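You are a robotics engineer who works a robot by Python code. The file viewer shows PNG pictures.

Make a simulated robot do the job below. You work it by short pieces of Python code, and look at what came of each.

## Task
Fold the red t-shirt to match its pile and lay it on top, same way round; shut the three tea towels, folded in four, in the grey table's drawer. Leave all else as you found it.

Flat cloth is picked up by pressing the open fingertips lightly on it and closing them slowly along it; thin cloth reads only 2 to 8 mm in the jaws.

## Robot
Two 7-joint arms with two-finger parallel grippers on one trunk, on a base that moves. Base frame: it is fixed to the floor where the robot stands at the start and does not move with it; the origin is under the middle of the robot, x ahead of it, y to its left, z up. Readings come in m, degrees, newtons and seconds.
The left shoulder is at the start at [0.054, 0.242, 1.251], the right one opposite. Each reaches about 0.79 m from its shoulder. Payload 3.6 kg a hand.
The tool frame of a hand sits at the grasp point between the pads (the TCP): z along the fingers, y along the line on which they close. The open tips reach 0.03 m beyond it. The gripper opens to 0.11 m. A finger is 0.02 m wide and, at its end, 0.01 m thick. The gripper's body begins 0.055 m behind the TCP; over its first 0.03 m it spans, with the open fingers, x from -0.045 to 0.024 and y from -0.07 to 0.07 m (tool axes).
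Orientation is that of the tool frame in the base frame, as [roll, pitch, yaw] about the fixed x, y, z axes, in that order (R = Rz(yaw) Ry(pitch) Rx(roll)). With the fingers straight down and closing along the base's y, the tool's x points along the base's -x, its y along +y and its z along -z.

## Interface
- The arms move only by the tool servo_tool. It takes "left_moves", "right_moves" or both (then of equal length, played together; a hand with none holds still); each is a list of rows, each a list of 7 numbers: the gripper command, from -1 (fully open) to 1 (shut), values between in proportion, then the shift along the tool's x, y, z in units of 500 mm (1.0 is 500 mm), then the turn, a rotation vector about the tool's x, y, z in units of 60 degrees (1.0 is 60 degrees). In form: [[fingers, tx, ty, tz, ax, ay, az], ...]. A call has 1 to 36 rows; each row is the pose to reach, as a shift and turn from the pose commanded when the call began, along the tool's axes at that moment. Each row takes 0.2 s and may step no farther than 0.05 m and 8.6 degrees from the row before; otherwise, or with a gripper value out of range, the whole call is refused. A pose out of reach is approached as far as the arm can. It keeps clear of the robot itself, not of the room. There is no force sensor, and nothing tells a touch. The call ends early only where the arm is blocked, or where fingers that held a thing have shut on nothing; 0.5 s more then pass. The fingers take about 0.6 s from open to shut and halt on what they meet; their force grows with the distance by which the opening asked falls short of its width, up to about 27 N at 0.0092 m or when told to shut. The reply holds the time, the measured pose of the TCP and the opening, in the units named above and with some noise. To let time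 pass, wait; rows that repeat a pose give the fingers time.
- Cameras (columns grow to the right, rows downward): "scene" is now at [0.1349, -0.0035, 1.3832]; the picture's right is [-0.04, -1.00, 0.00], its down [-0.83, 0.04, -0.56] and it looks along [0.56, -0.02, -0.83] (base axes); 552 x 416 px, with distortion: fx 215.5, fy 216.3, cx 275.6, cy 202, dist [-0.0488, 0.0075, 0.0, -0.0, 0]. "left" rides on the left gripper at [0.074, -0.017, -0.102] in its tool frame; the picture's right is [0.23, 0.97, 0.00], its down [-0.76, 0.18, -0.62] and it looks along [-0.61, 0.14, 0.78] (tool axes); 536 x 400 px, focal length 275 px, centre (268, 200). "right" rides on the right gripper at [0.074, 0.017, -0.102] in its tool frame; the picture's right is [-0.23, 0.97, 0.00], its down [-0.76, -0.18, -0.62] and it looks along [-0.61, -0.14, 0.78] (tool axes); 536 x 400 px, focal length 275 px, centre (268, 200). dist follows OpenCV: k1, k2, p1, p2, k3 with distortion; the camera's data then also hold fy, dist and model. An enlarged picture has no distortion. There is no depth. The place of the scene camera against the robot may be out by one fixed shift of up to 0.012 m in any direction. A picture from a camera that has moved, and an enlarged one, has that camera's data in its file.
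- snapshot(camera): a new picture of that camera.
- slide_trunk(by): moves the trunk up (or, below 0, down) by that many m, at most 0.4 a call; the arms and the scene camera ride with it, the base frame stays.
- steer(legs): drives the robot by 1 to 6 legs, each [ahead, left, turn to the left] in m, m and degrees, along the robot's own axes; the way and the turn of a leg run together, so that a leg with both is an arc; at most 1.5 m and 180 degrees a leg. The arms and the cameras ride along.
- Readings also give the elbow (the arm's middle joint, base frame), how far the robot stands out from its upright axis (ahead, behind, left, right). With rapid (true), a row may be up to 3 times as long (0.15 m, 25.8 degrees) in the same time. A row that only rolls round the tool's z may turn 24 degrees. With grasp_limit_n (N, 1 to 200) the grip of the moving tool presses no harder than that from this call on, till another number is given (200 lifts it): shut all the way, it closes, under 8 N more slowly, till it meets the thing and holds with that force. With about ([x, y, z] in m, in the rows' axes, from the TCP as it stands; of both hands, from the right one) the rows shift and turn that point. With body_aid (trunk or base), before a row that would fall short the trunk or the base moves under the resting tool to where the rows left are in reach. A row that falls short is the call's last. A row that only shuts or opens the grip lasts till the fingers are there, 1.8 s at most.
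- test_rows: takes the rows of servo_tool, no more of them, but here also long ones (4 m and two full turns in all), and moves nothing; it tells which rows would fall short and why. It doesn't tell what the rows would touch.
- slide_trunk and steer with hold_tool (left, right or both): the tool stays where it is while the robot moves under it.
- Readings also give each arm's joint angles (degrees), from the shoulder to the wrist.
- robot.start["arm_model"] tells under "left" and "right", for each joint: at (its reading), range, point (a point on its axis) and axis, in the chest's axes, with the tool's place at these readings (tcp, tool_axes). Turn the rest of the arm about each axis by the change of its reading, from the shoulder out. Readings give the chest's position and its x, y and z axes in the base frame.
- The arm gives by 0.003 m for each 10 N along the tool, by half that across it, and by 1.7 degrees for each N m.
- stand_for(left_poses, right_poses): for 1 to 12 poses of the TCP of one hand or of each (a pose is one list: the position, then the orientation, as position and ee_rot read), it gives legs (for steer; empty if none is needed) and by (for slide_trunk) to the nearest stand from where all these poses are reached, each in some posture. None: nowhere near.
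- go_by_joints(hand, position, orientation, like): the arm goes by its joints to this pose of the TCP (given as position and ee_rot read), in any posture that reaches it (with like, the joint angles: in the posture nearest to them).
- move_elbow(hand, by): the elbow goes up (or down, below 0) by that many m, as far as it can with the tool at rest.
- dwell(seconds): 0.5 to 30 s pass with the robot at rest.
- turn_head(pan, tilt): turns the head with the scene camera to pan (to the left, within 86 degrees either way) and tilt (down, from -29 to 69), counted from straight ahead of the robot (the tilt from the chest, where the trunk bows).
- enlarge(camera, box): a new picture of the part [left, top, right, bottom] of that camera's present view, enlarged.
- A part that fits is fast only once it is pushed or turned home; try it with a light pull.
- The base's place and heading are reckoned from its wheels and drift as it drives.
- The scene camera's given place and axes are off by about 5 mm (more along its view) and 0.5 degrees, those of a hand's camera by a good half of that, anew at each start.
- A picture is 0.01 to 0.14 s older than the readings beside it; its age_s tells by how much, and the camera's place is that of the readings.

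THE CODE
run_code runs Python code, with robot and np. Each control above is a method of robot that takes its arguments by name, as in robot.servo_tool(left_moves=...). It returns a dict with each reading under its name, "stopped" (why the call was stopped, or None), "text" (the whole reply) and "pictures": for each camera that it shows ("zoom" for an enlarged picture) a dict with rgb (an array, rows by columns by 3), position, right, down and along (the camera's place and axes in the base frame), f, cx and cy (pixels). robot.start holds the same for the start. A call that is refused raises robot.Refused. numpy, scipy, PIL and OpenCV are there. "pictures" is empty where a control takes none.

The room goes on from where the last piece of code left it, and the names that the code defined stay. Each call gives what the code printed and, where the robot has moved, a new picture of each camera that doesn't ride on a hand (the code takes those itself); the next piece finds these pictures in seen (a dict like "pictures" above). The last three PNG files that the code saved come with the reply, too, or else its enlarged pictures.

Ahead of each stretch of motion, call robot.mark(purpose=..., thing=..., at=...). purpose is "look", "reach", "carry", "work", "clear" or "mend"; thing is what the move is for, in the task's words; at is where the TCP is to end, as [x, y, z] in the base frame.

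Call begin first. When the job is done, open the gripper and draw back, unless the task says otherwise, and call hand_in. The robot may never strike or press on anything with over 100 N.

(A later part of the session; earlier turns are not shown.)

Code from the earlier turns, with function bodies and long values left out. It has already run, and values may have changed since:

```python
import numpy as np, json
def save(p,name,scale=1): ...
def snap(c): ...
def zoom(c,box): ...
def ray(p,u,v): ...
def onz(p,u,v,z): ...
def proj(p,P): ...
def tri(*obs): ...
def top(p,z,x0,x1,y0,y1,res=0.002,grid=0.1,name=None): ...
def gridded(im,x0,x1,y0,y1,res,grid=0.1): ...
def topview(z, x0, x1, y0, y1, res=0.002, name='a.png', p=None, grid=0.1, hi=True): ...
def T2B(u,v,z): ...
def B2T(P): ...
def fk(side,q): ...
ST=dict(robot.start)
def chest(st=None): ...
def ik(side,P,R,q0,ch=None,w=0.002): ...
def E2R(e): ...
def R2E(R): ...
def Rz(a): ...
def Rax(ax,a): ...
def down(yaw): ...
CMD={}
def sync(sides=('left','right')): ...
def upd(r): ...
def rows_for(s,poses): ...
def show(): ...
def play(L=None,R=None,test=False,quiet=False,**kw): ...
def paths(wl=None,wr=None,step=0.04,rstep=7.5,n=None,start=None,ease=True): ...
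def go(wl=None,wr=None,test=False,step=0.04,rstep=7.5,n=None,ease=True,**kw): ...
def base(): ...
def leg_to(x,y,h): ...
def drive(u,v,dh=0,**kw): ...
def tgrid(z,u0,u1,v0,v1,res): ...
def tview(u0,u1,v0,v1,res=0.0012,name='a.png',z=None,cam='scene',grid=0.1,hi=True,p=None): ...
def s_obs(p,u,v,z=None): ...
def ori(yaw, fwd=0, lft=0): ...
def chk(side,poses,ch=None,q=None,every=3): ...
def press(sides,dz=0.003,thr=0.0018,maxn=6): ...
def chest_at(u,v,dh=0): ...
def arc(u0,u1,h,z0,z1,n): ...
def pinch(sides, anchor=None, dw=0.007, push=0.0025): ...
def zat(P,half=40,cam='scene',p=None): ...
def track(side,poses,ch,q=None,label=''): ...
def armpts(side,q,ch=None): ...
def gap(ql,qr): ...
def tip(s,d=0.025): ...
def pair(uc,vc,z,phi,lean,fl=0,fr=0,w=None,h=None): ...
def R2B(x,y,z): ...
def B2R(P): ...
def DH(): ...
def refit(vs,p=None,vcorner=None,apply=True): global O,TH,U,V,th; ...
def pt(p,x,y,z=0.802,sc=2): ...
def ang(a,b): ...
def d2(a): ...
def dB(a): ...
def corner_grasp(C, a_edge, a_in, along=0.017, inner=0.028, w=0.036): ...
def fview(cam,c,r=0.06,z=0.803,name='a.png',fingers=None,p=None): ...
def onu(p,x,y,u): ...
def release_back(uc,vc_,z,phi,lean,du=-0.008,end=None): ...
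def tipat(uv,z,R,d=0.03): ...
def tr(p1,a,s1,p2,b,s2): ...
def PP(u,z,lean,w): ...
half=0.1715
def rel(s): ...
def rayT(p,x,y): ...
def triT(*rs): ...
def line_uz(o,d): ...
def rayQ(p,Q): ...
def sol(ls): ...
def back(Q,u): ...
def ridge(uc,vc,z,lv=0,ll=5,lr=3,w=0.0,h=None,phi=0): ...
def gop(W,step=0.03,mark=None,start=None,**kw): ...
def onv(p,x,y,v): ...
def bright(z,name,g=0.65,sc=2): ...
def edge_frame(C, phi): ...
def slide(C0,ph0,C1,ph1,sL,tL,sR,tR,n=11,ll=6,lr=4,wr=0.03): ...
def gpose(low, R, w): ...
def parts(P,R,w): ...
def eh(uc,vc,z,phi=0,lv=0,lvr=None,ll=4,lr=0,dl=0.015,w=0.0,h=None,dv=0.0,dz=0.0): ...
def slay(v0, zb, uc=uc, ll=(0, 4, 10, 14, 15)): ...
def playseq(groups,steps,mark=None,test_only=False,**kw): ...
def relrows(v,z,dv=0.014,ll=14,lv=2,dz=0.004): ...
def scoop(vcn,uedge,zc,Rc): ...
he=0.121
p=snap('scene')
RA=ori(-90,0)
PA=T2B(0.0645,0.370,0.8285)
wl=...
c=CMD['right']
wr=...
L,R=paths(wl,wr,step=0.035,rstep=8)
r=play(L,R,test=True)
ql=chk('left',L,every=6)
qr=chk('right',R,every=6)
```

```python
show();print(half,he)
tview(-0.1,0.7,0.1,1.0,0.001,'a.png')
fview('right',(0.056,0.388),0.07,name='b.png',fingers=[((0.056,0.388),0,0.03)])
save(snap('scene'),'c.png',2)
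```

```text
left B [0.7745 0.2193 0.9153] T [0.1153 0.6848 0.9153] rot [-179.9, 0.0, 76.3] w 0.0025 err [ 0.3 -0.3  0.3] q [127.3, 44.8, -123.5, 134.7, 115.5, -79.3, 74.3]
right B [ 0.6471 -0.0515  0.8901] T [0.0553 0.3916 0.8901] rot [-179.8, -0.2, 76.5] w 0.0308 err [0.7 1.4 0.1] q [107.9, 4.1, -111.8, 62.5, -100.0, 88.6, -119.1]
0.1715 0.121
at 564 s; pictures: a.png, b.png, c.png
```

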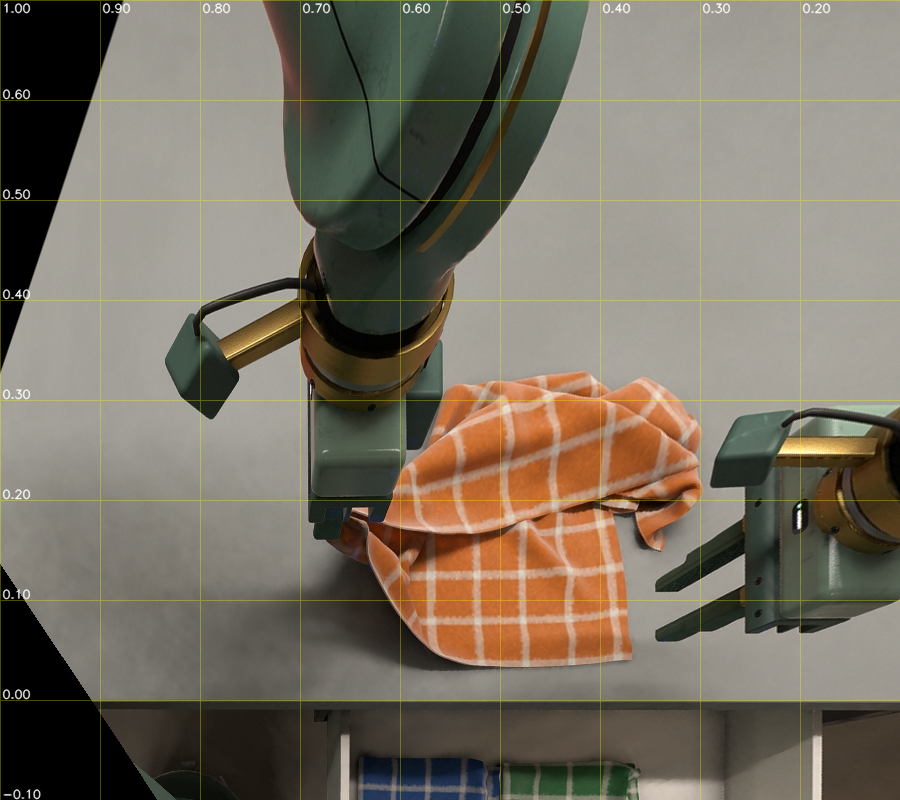

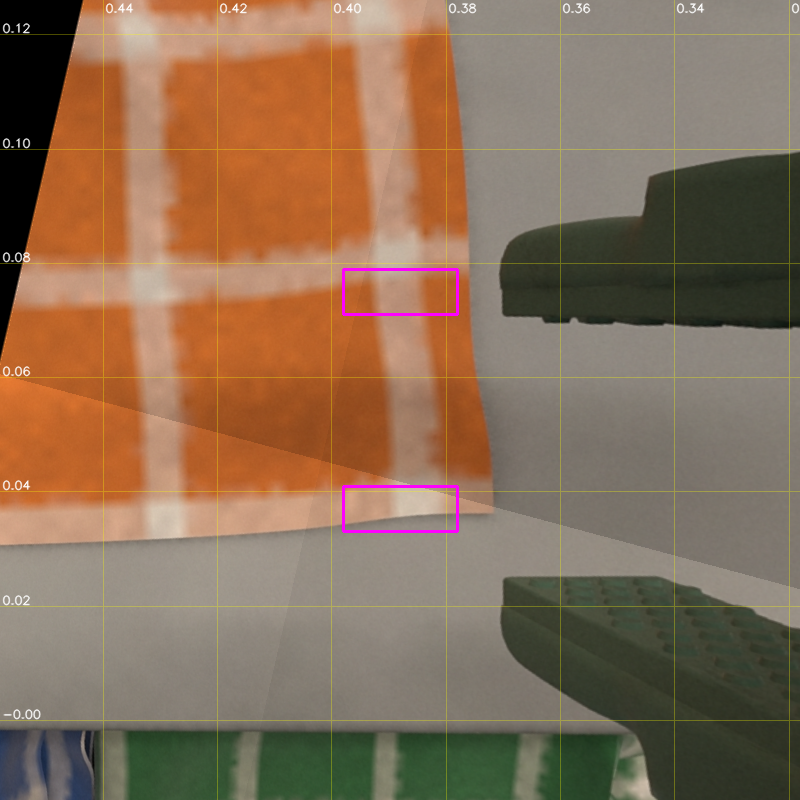

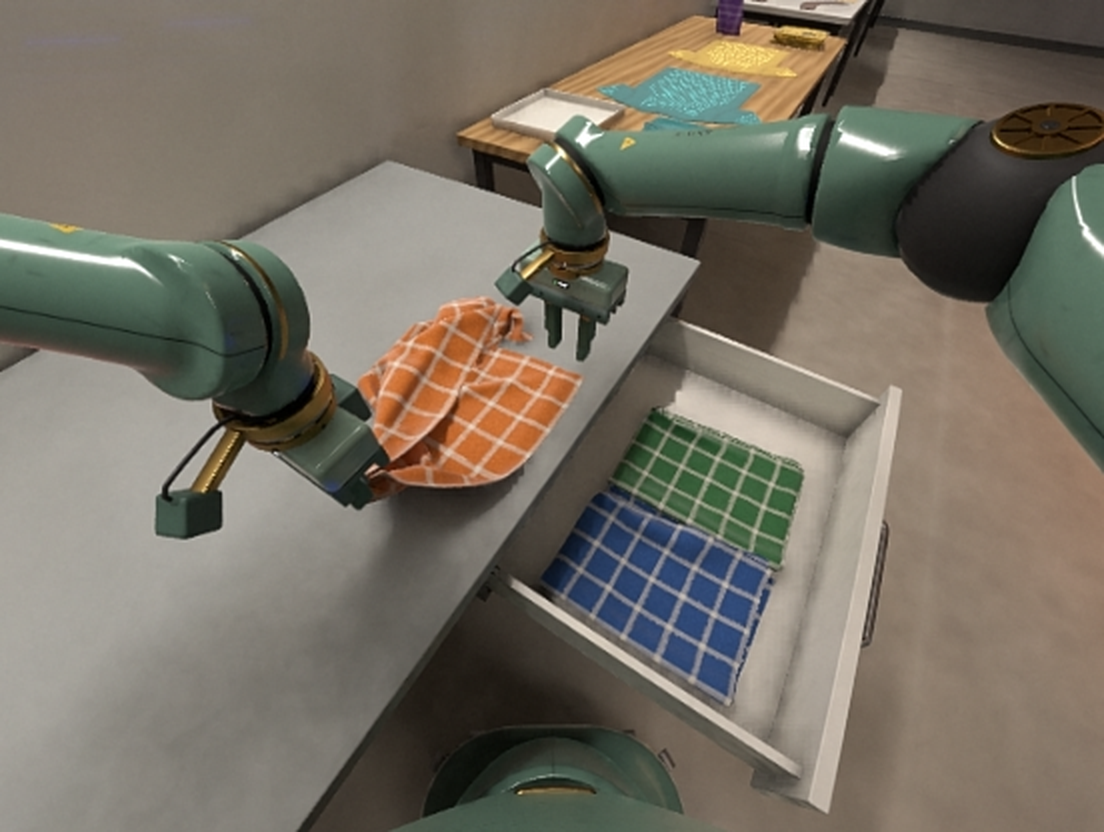

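```python
R=ori(90,0)
robot.mark(purpose='reach',thing='orange tea towel',at=[float(x) for x in T2B(0.057,0.388,0.8285)])
go(None,[(T2B(0.057,0.388,0.845),R,0.03),(T2B(0.057,0.388,0.8285),R,0.03)],step=0.02)
pinch(['right'],push=0.003,dw=0.006)
save(snap('right'),'a.png',1.5)
save(zat(T2B(0.057,0.388,0.81),45),'b.png')
```

```text
left B [0.7743 0.2195 0.9155] T [0.1151 0.6849 0.9155] rot [-179.9, 0.0, 76.2] w 0.0025 err [ 0.1 -0.1  0.5] q [127.3, 44.8, -123.5, 134.7, 115.5, -79.3, 74.2]
right B [ 0.648  -0.0548  0.8311] T [0.057  0.3886 0.8311] rot [-179.9, 0.0, 76.5] w 0.0296 err [0.1 0.6 2.6] q [101.0, 2.0, -113.3, 57.3, -101.5, 83.4, -118.7]
left B [0.7743 0.2194 0.9156] T [0.1151 0.6848 0.9156] rot [-179.9, 0.0, 76.2] w 0.0025 err [ 0.1 -0.2  0.6] q [127.3, 44.8, -123.4, 134.7, 115.5, -79.3, 74.2]
right B [ 0.6485 -0.0544  0.8311] T [0.0574 0.3891 0.8311] rot [179.9, 0.4, 76.3] w 0.0017 err [0.6 1.  2.6] q [101.2, 2.1, -113.3, 57.9, -101.8, 83.0, -117.8]
at 568 s; pictures: scene, a.png, b.png
```

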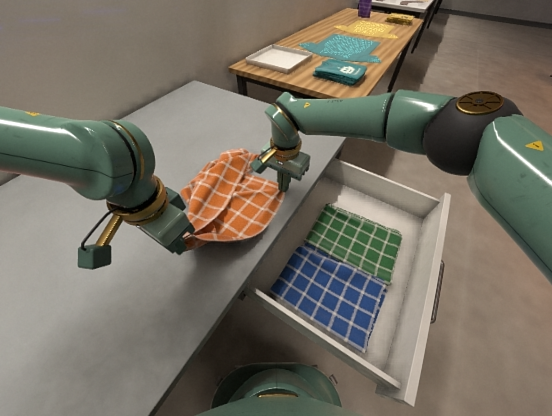

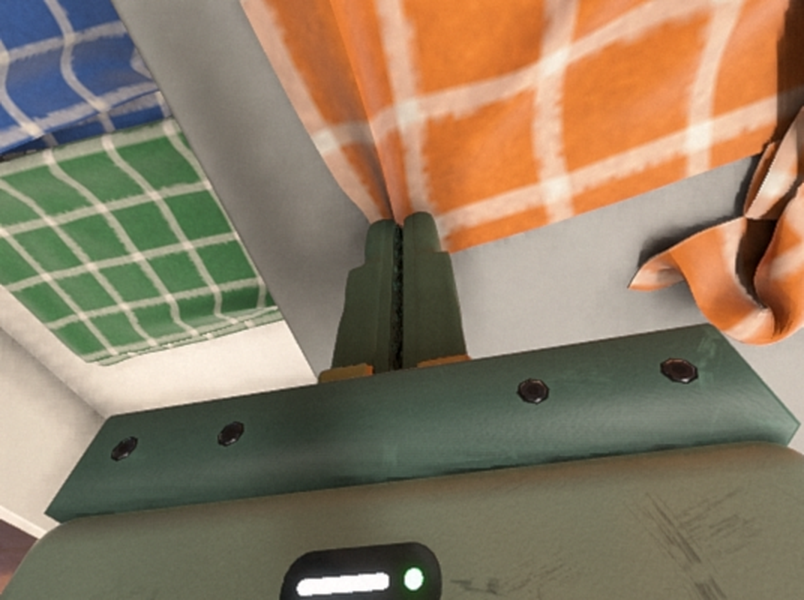

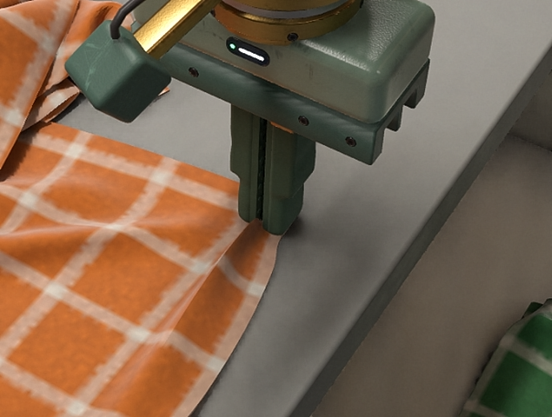

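```python
half=0.174
W=[pair(0.088,0.535,0.92,79,2,h=0.152),pair(0.085,0.525,1.06,68,18,h=0.166),pair(0.055,0.495,1.21,48,38,h=0.172),pair(0.025,0.48,1.31,33,52,h=0.174)]
W[0][0]=(T2B(0.117,0.684,0.955),W[0][0][1],None)
W[0][1]=(T2B(0.059,0.387,0.90),W[0][1][1],None)
L,R=paths([x[0] for x in W],[x[1] for x in W],step=0.035)
r=play(L,R,test=True)
chk('left',L);chk('right',R)
```

```text
every row is in reach
left 0 [0.12 0.68 0.92] [ 128.   45. -123.  135.  117.  -80.   73.] 0.0 0.0
left 3 [0.12 0.68 0.98] [ 136.   45. -119.  136.  126.  -88.   64.] 0.0 0.0
left 6 [0.13 0.68 1.04] [ 148.   44. -117.  135.  136.  -97.   60.] 0.0 0.0
left 9 [0.14 0.67 1.12] [ 157.   44. -113.  131.  142. -106.   52.] 0.0 0.0
left 12 [0.16 0.64 1.21] [ 161.   42. -106.  122.  141. -112.   38.] 0.0 0.0
left 15 [0.16 0.61 1.3 ] [ 158.   42.  -96.  112.  132. -112.   21.] 0.0 0.0
left 17 [0.16 0.59 1.33] [ 156.   41.  -92.  108.  127. -110.   14.] 0.0 0.0
right 0 [0.06 0.39 0.84] [ 102.    2. -113.   58. -101.   84. -117.] 0.0 0.0
right 3 [0.06 0.39 0.93] [ 112.    8. -109.   68. -101.   87. -104.] 0.0 0.0
right 6 [0.03 0.38 1.03] [ 122.   18. -104.   80. -101.   88.  -95.] 0.0 0.0
right 9 [-0.    0.37  1.12] [ 131.   27. -100.   90. -103.   89.  -84.] 0.0 0.0
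right 12 [-0.06  0.38  1.21] [ 142.   37.  -97.  101. -109.   92.  -70.] 0.0 0.0
right 15 [-0.11  0.39  1.3 ] [ 155.   42.  -96.  107. -116.   99.  -60.] 0.0 0.0
right 17 [-0.13  0.4   1.33] [ 160.   42.  -97.  108. -118.  103.  -57.] 0.0 0.0
at 568 s; pictures: scene
```

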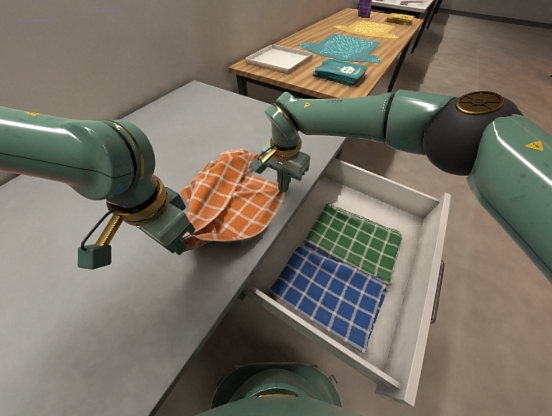

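```python
robot.mark(purpose='work',thing='orange tea towel',at=[float(x) for x in R[-1][0]])
play(L,R)
save(snap('left'),'a.png',1.5);save(snap('right'),'b.png',1.5);save(snap('scene'),'c.png',2)
```

```text
left B [0.7958 0.118  1.3263] T [0.1599 0.5913 1.3263] rot [128.1, 0.1, 19.4] w 0.0025 err [-0.3  0.1  0.9] q [151.4, 40.7, -85.2, 108.4, 127.9, -115.8, 16.8]
right B [0.4683 0.0031 1.3254] T [-0.1313  0.4025  1.3254] rot [128.1, -0.1, 19.1] w 0.0015 err [0.5 0.6 0. ] q [155.9, 42.2, -91.7, 108.4, -122.7, 107.9, -58.7]
at 573 s; pictures: scene, a.png, b.png, c.png
```

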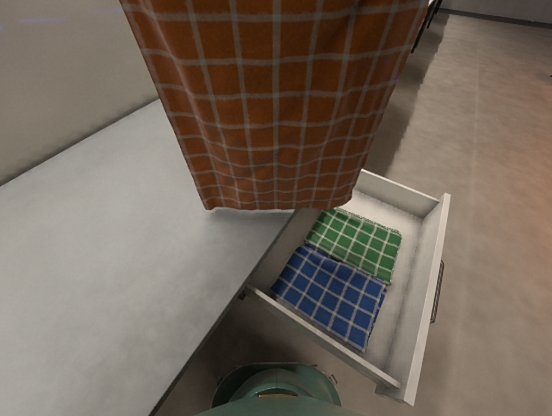

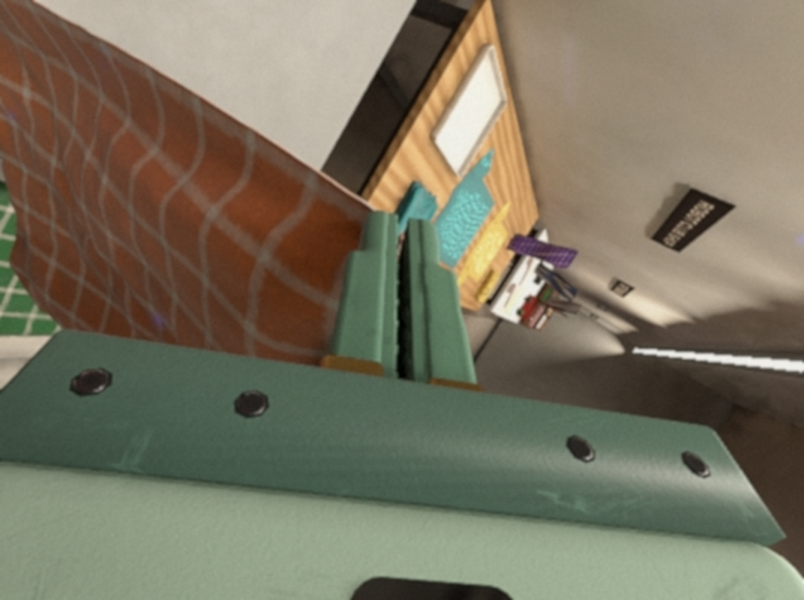

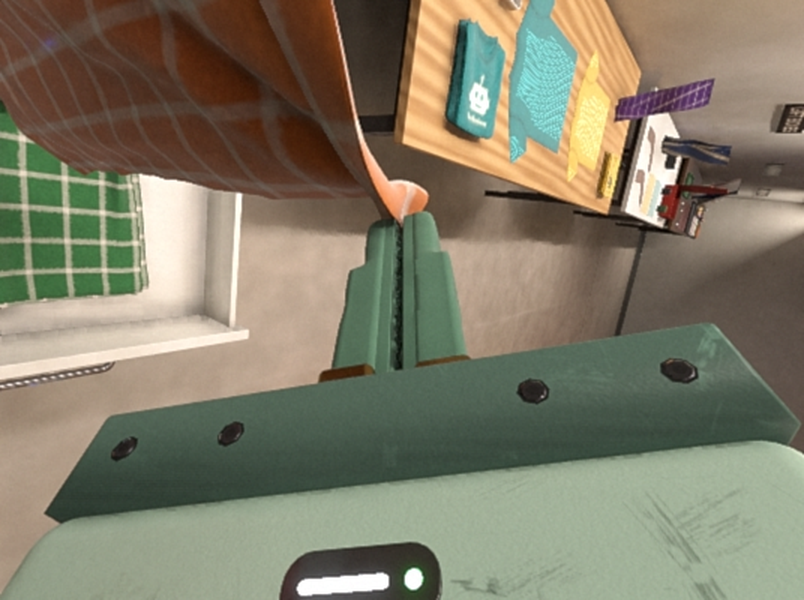

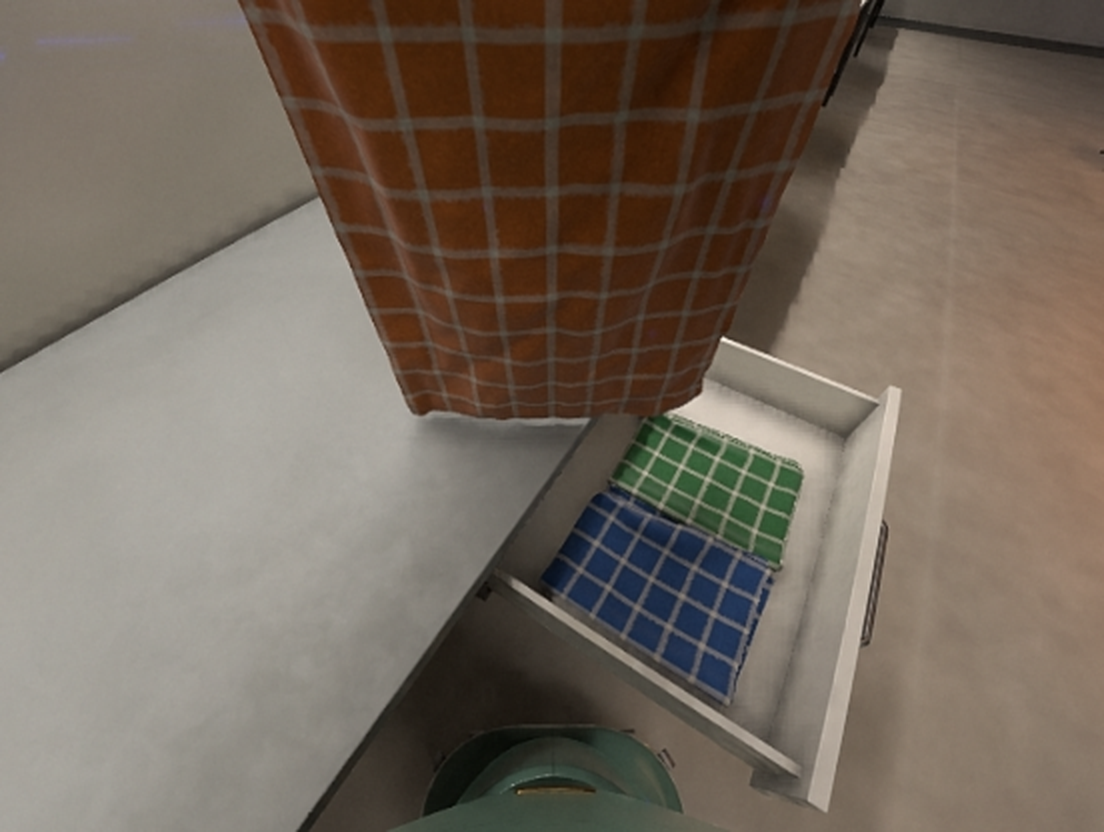

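```python
save(zoom('right',[215,90,325,172]),'a.png',1.5);bright(zoom('left',[215,100,325,182]),'b.png',1.4)
print(base(),DH())
```

```text
[  0.4796   0.5143 -71.5   ] -57.871249121977854
at 575 s; pictures: a.png, b.png
```

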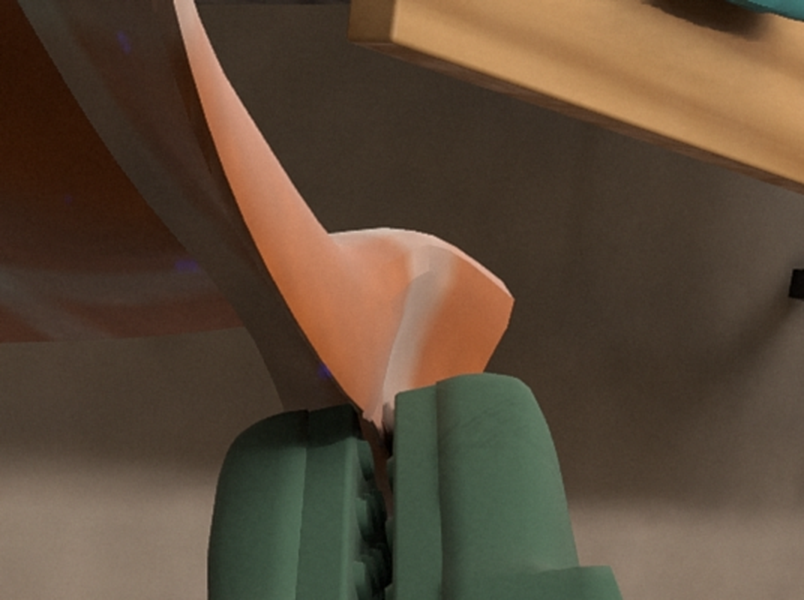

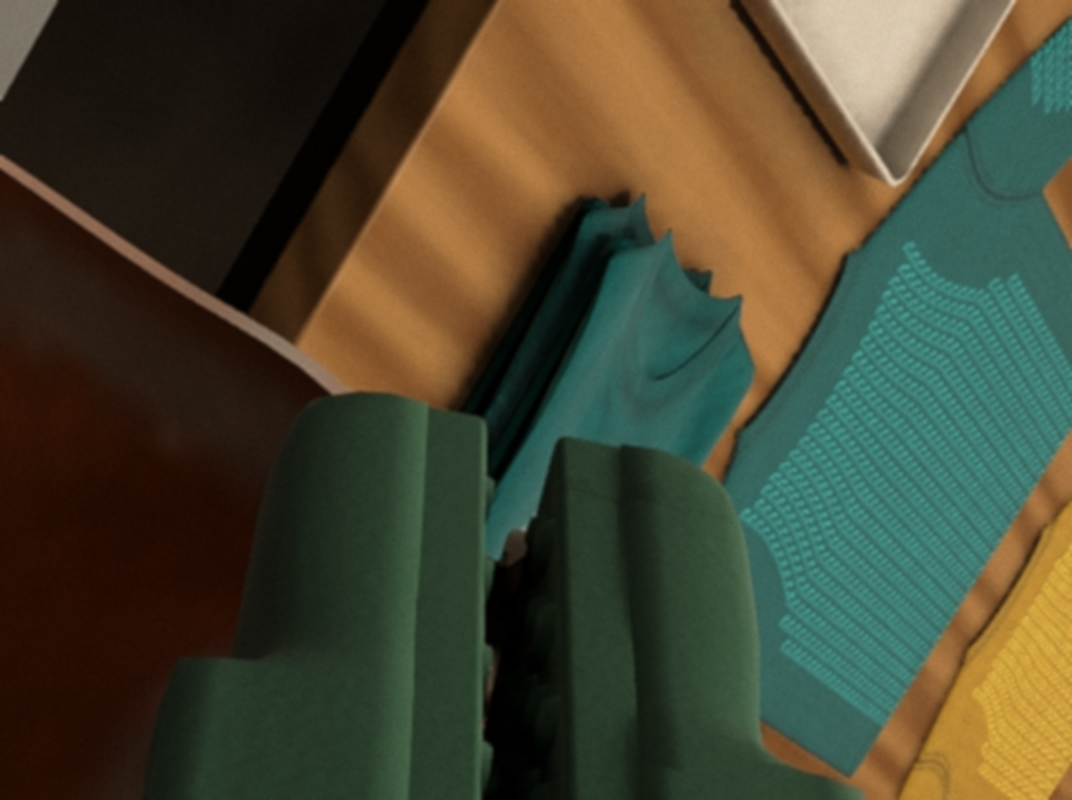

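```python
robot.mark(purpose='work',thing='orange tea towel',at=[float(x) for x in T2B(-0.13,0.826,1.325)])
drive(-0.62,1.0,0)
show()
p=snap('scene');save(p,'a.png',2)
refit(np.r_[np.arange(1.25,1.5,0.03),np.arange(0.2,0.75,0.04)],p,apply=False)
```

```text
leg [-0.396 -0.102 57.871] stopped None base T [-0.636  1.008  0.   ] dh 0.0
left B [0.6235 0.7643 1.3255] T [-0.1598  1.1788  1.3255] rot [127.9, 0.1, 77.2] w 0.0025 err [0. 0. 0.] q [151.4, 40.9, -85.1, 108.8, 127.6, -115.7, 16.9]
right B [0.5463 0.4253 1.3245] T [-0.155   0.8312  1.3245] rot [128.1, -0.1, 77.1] w 0.0015 err [0. 0. 0.] q [155.8, 42.4, -91.6, 108.6, -122.6, 107.8, -58.7]
edge fit: u0 -0.0004, turn 0.17 deg, n 22/23, res 0.0007
at 579 s; pictures: scene, a.png
```

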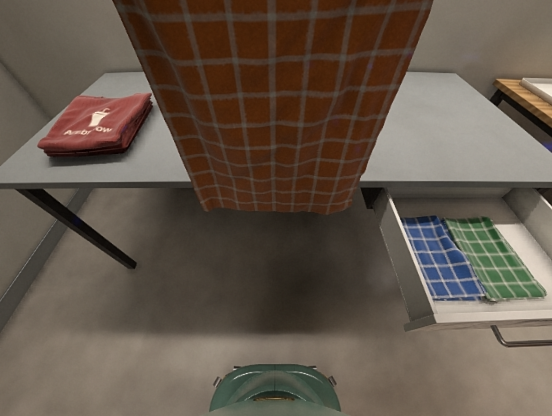

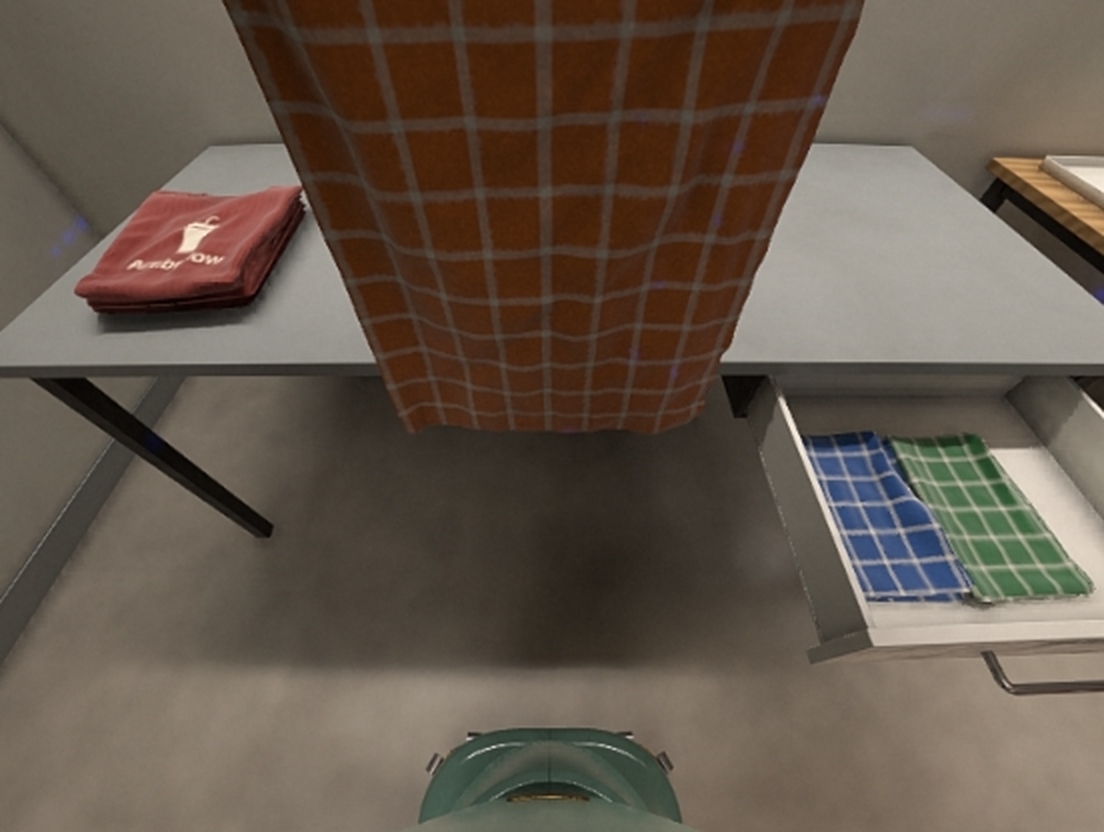

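```python
refit(np.r_[np.arange(1.25,1.5,0.03),np.arange(0.2,0.75,0.04)],p)
half=0.175;vc=1.005
gop([pair(-0.12,vc,1.2,90,34),pair(-0.085,vc,1.05,90,15)],step=0.04,mark=('work','orange tea towel'))
robot.mark(purpose='work',thing='orange tea towel',at=[float(x) for x in T2B(0.19,vc-half,1.075)])
drive(-0.355,1.005,0)
show()
save(snap('scene'),'a.png',2)
```

```text
edge fit: u0 -0.0004, turn 0.17 deg, n 22/23, res 0.0007
every row is in reach
left B [0.6851 0.7497 1.0746] T [-0.0925  1.1795  1.0746] rot [165.1, -0.2, 76.7] w 0.0025 err [-1.2 -0.3  0.5] q [123.6, 38.7, -95.1, 102.0, 129.4, -107.4, 7.6]
right B [0.6039 0.4096 1.0744] T [-0.0924  0.8298  1.0744] rot [164.8, 0.0, 76.5] w 0.0015 err [-0.9  0.   0.3] q [127.8, 39.3, -100.7, 102.2, -114.1, 102.0, -60.2]
leg [ 0.277 -0.004  0.146] stopped None base T [-0.355  1.002  0.   ] dh -0.3
left B [0.954  0.6816 1.0747] T [0.1848 1.1758 1.0747] rot [165.2, -0.2, 76.8] w 0.0025 err [0. 0. 0.] q [123.6, 38.7, -95.1, 102.0, 129.5, -107.4, 7.6]
right B [0.8731 0.3408 1.0752] T [0.1854 0.8255 1.0752] rot [164.9, 0.0, 76.6] w 0.0015 err [0. 0. 0.] q [127.9, 39.4, -100.7, 102.3, -114.1, 102.1, -60.2]
at 589 s; pictures: scene, a.png
```

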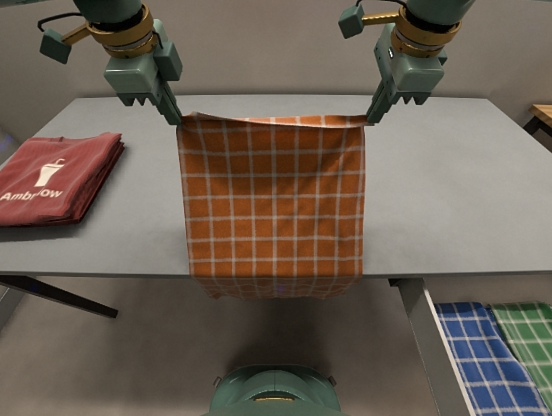

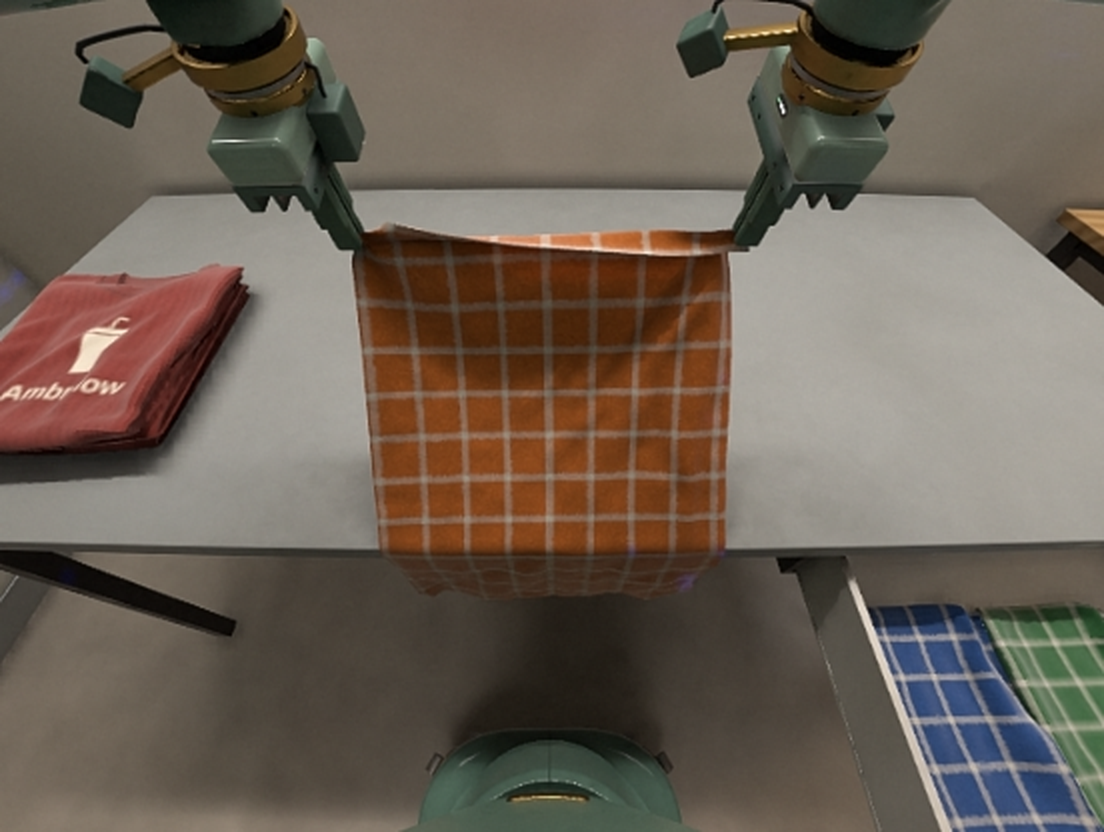

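```python
save(zoom('scene',[160,90,240,150]),'a.png',1.6);save(zoom('scene',[320,95,400,155]),'b.png',1.6);save(snap('right'),'c.png',1.6)
```

```text
at 590 s; pictures: a.png, b.png, c.png
```

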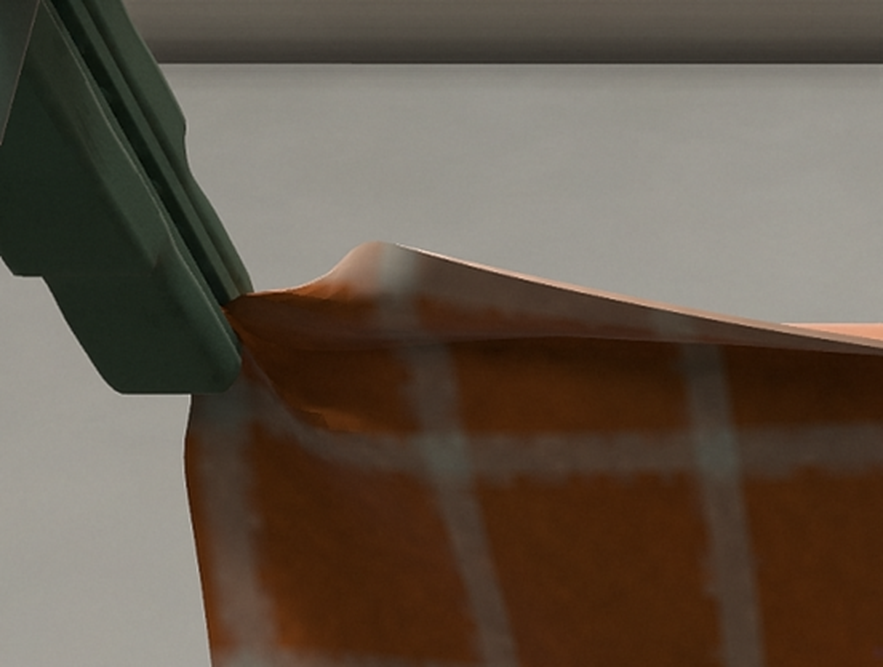

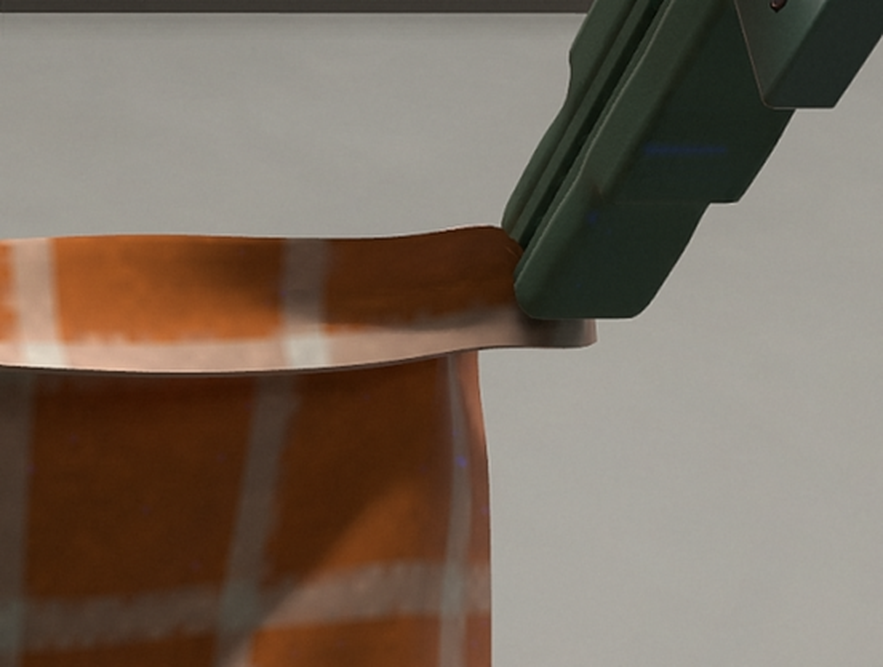

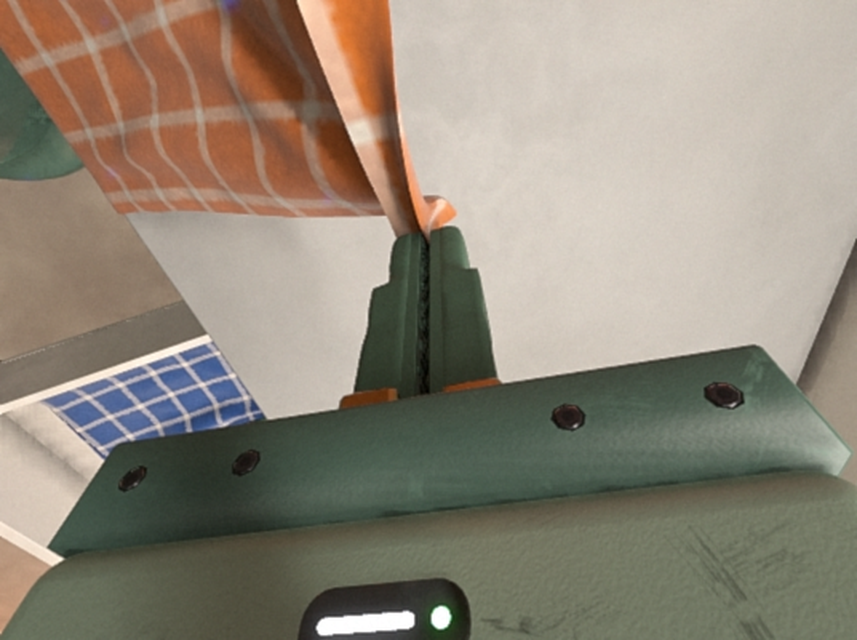

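```python
vc=1.001
gop([pair(0.275,vc,1.04,90,28),pair(0.357,vc,1.05,90,42)],step=0.028,mark=('work','orange tea towel'))
p=snap('scene');refit(np.r_[np.arange(1.25,1.6,0.03),np.arange(0.3,0.75,0.04)],p,apply=False)
tview(-0.1,0.5,0.7,1.3,0.0007,'a.png',grid=0.05,p=p,z=0.802)
```

```text
every row is in reach
left B [1.1056 0.6444 1.0689] T [0.3409 1.1749 1.0689] rot [138.0, -0.1, 76.7] w 0.0025 err [ 0.4 -1.2  0.3] q [110.2, 31.5, -88.0, 83.6, 87.3, -85.7, -8.9]
right B [1.0236 0.305  1.0688] T [0.3401 0.8257 1.0688] rot [138.2, 0.2, 76.6] w 0.0015 err [-0.2 -0.2  0.2] q [117.8, 31.9, -99.9, 83.6, -132.5, 77.1, -53.7]
edge fit: u0 -0.0036, turn -0.07 deg, n 22/24, res 0.0005
at 593 s; pictures: scene, a.png
```

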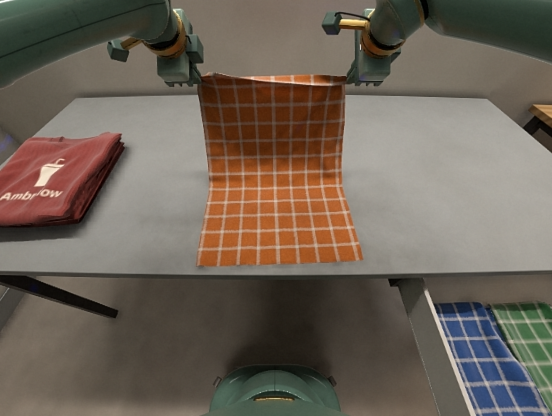

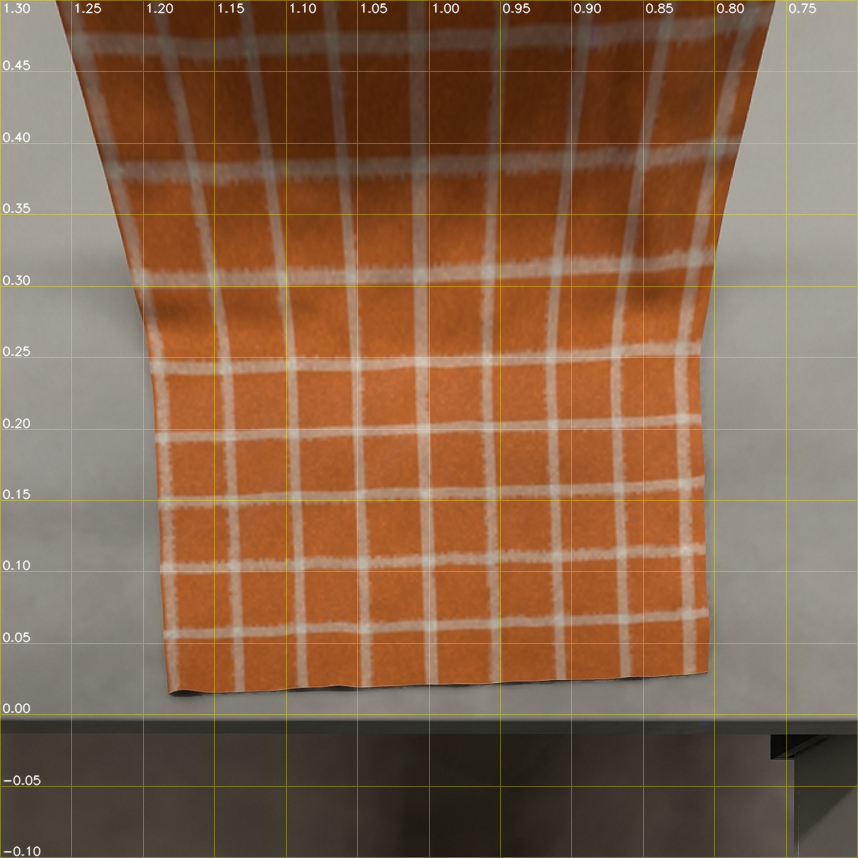

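```python
half=0.176
gop([pair(0.28,1.002,1.045,90.5,36),pair(0.152,1.001,0.94,91.5,30),pair(0.054,0.9995,0.823,92.3,26)],step=0.028,mark=('work','orange tea towel'))
p=snap('scene')
tview(-0.1,0.4,0.7,1.3,0.0007,'a.png',grid=0.05,p=p,z=0.803)
save(snap('right'),'b.png',1.5);save(snap('left'),'c.png',1.5)
```

```text
every row is in reach
left B [0.8094 0.7142 0.8459] T [0.0366 1.1739 0.8459] rot [153.7, -0.1, 78.6] w 0.0025 err [ 0.3 -1.2  0.4] q [93.8, 46.0, -110.8, 141.8, 71.5, -102.3, 47.2]
right B [0.741  0.3697 0.8444] T [0.0502 0.8229 0.8444] rot [153.9, -0.1, 78.7] w 0.0015 err [ 0.  -0.3 -1.1] q [108.2, 45.3, -125.8, 140.0, -164.0, 85.0, -9.2]
at 598 s; pictures: scene, a.png, b.png, c.png
```

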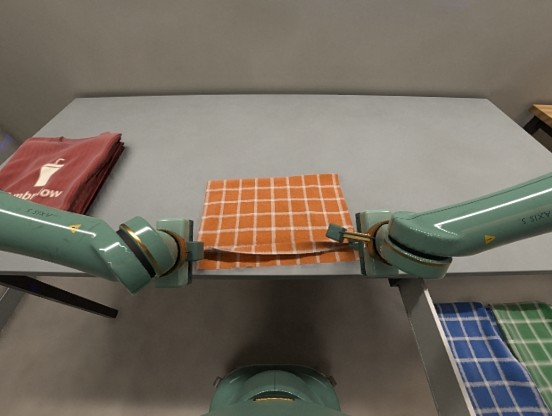

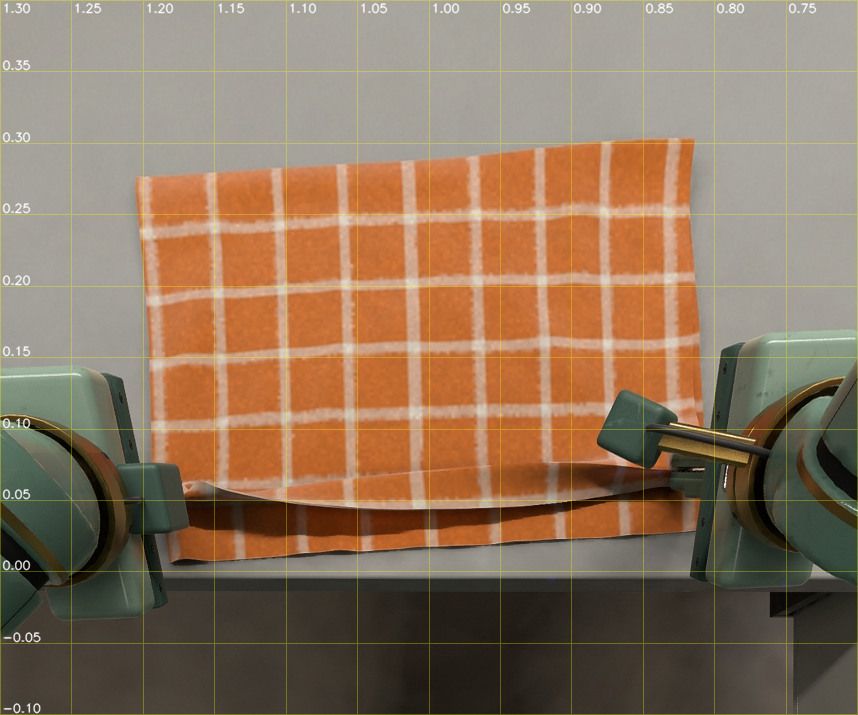

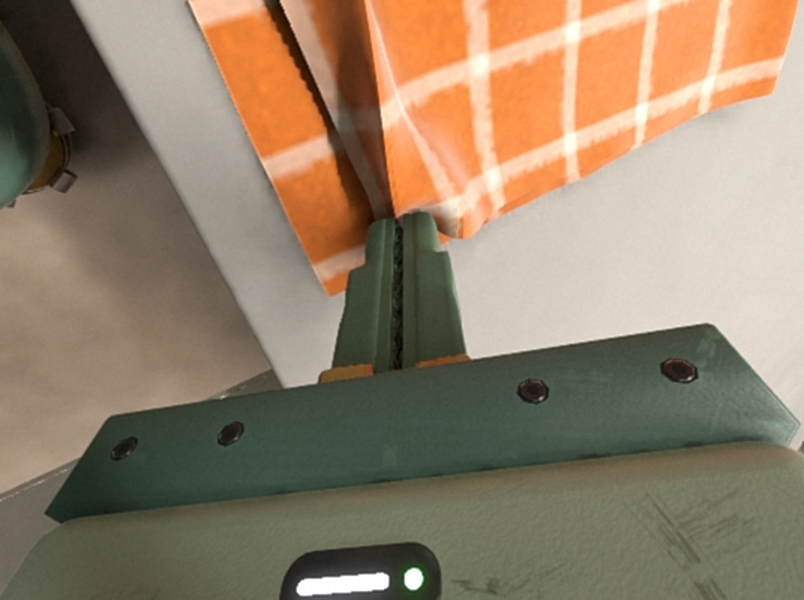

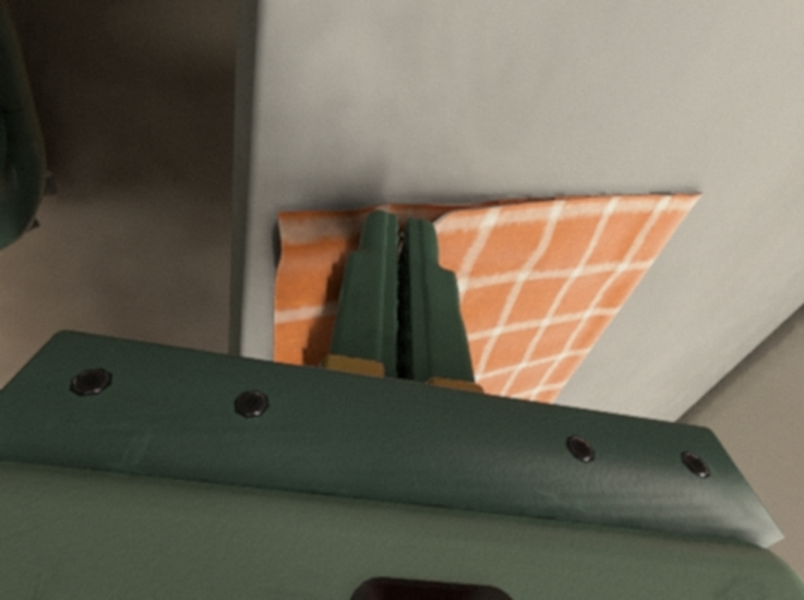

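```python
L,R=release_back(0.054,0.9995,0.823,92.3,26,du=-0.005)
r=play(L,R,test=True)
if 'every row' in r['text']:
    robot.mark(purpose='clear',thing='orange tea towel',at=[float(x) for x in R[-1][0]])
    play(L,R)
p=snap('scene')
tview(-0.1,0.4,0.7,1.3,0.0007,'a.png',grid=0.05,p=p,z=0.803)
save(snap('right'),'b.png',1.5);save(snap('left'),'c.png',1.5)
```

```text
every row is in reach
left B [0.778  0.7206 0.9018] T [0.0046 1.1728 0.9018] rot [175.0, 0.0, 78.9] w 0.0336 err [ 0.6 -1.  -1.1] q [106.5, 47.5, -104.1, 139.8, 108.7, -97.3, 35.2]
right B [0.7096 0.3762 0.9027] T [0.0182 0.8219 0.9027] rot [174.7, -0.2, 78.6] w 0.0344 err [ 0.3 -0.1 -0.2] q [117.5, 48.2, -115.8, 137.9, -123.8, 86.1, -27.8]
at 601 s; pictures: scene, a.png, b.png, c.png
```

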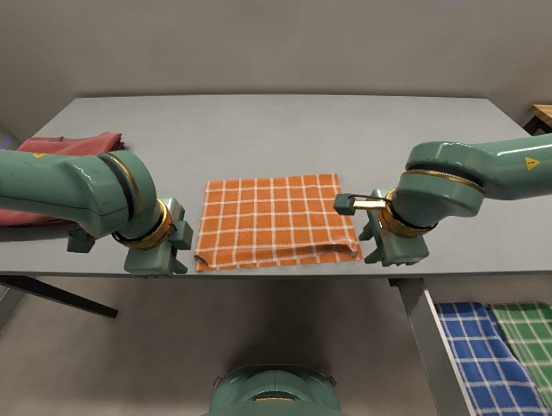

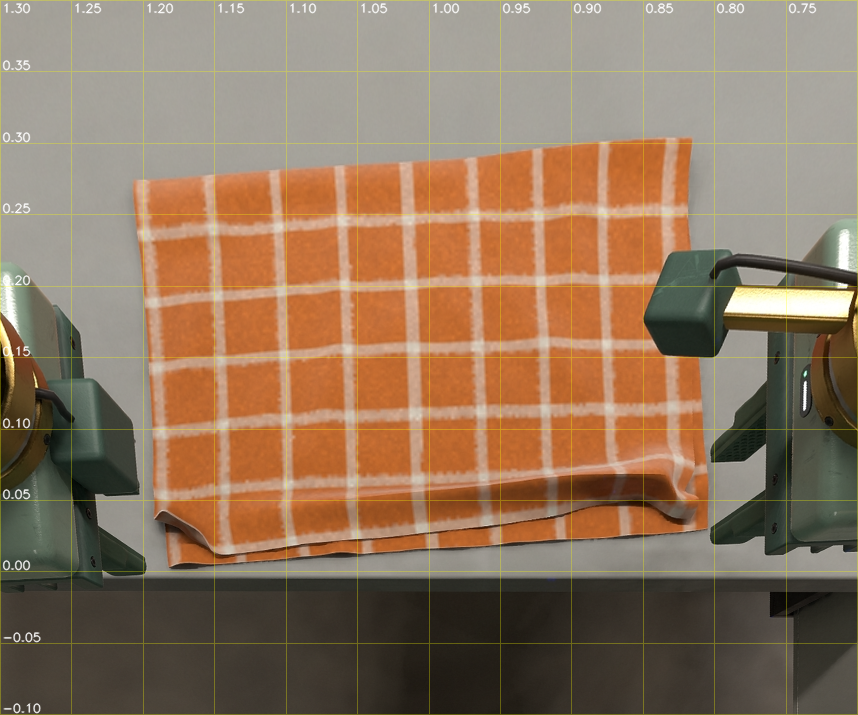

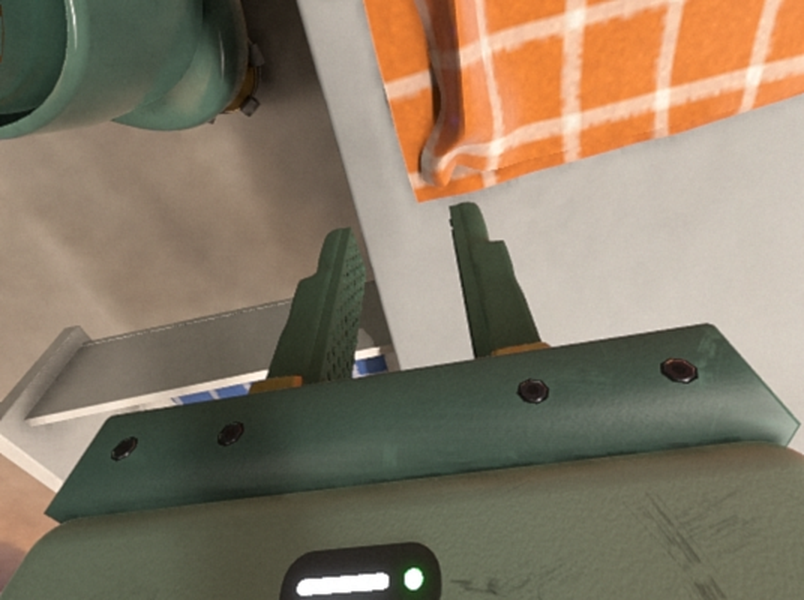

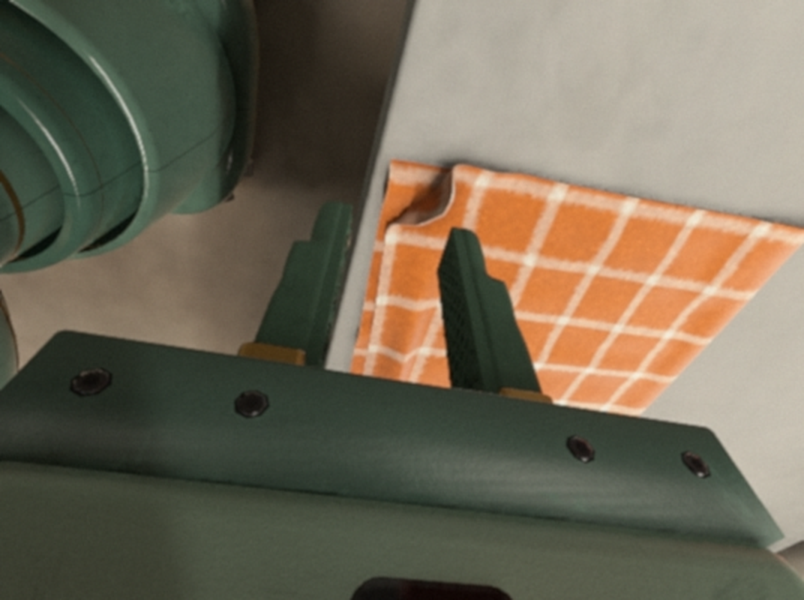

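```python
save(zoom('right',[230,20,370,140]),'a.png',1.6);save(zat(T2B(0.05,0.84,0.805),22),'b.png',1.6);save(zat(T2B(0.03,1.16,0.805),22),'c.png',1.6)
```

```text
at 601 s; pictures: a.png, b.png, c.png
```

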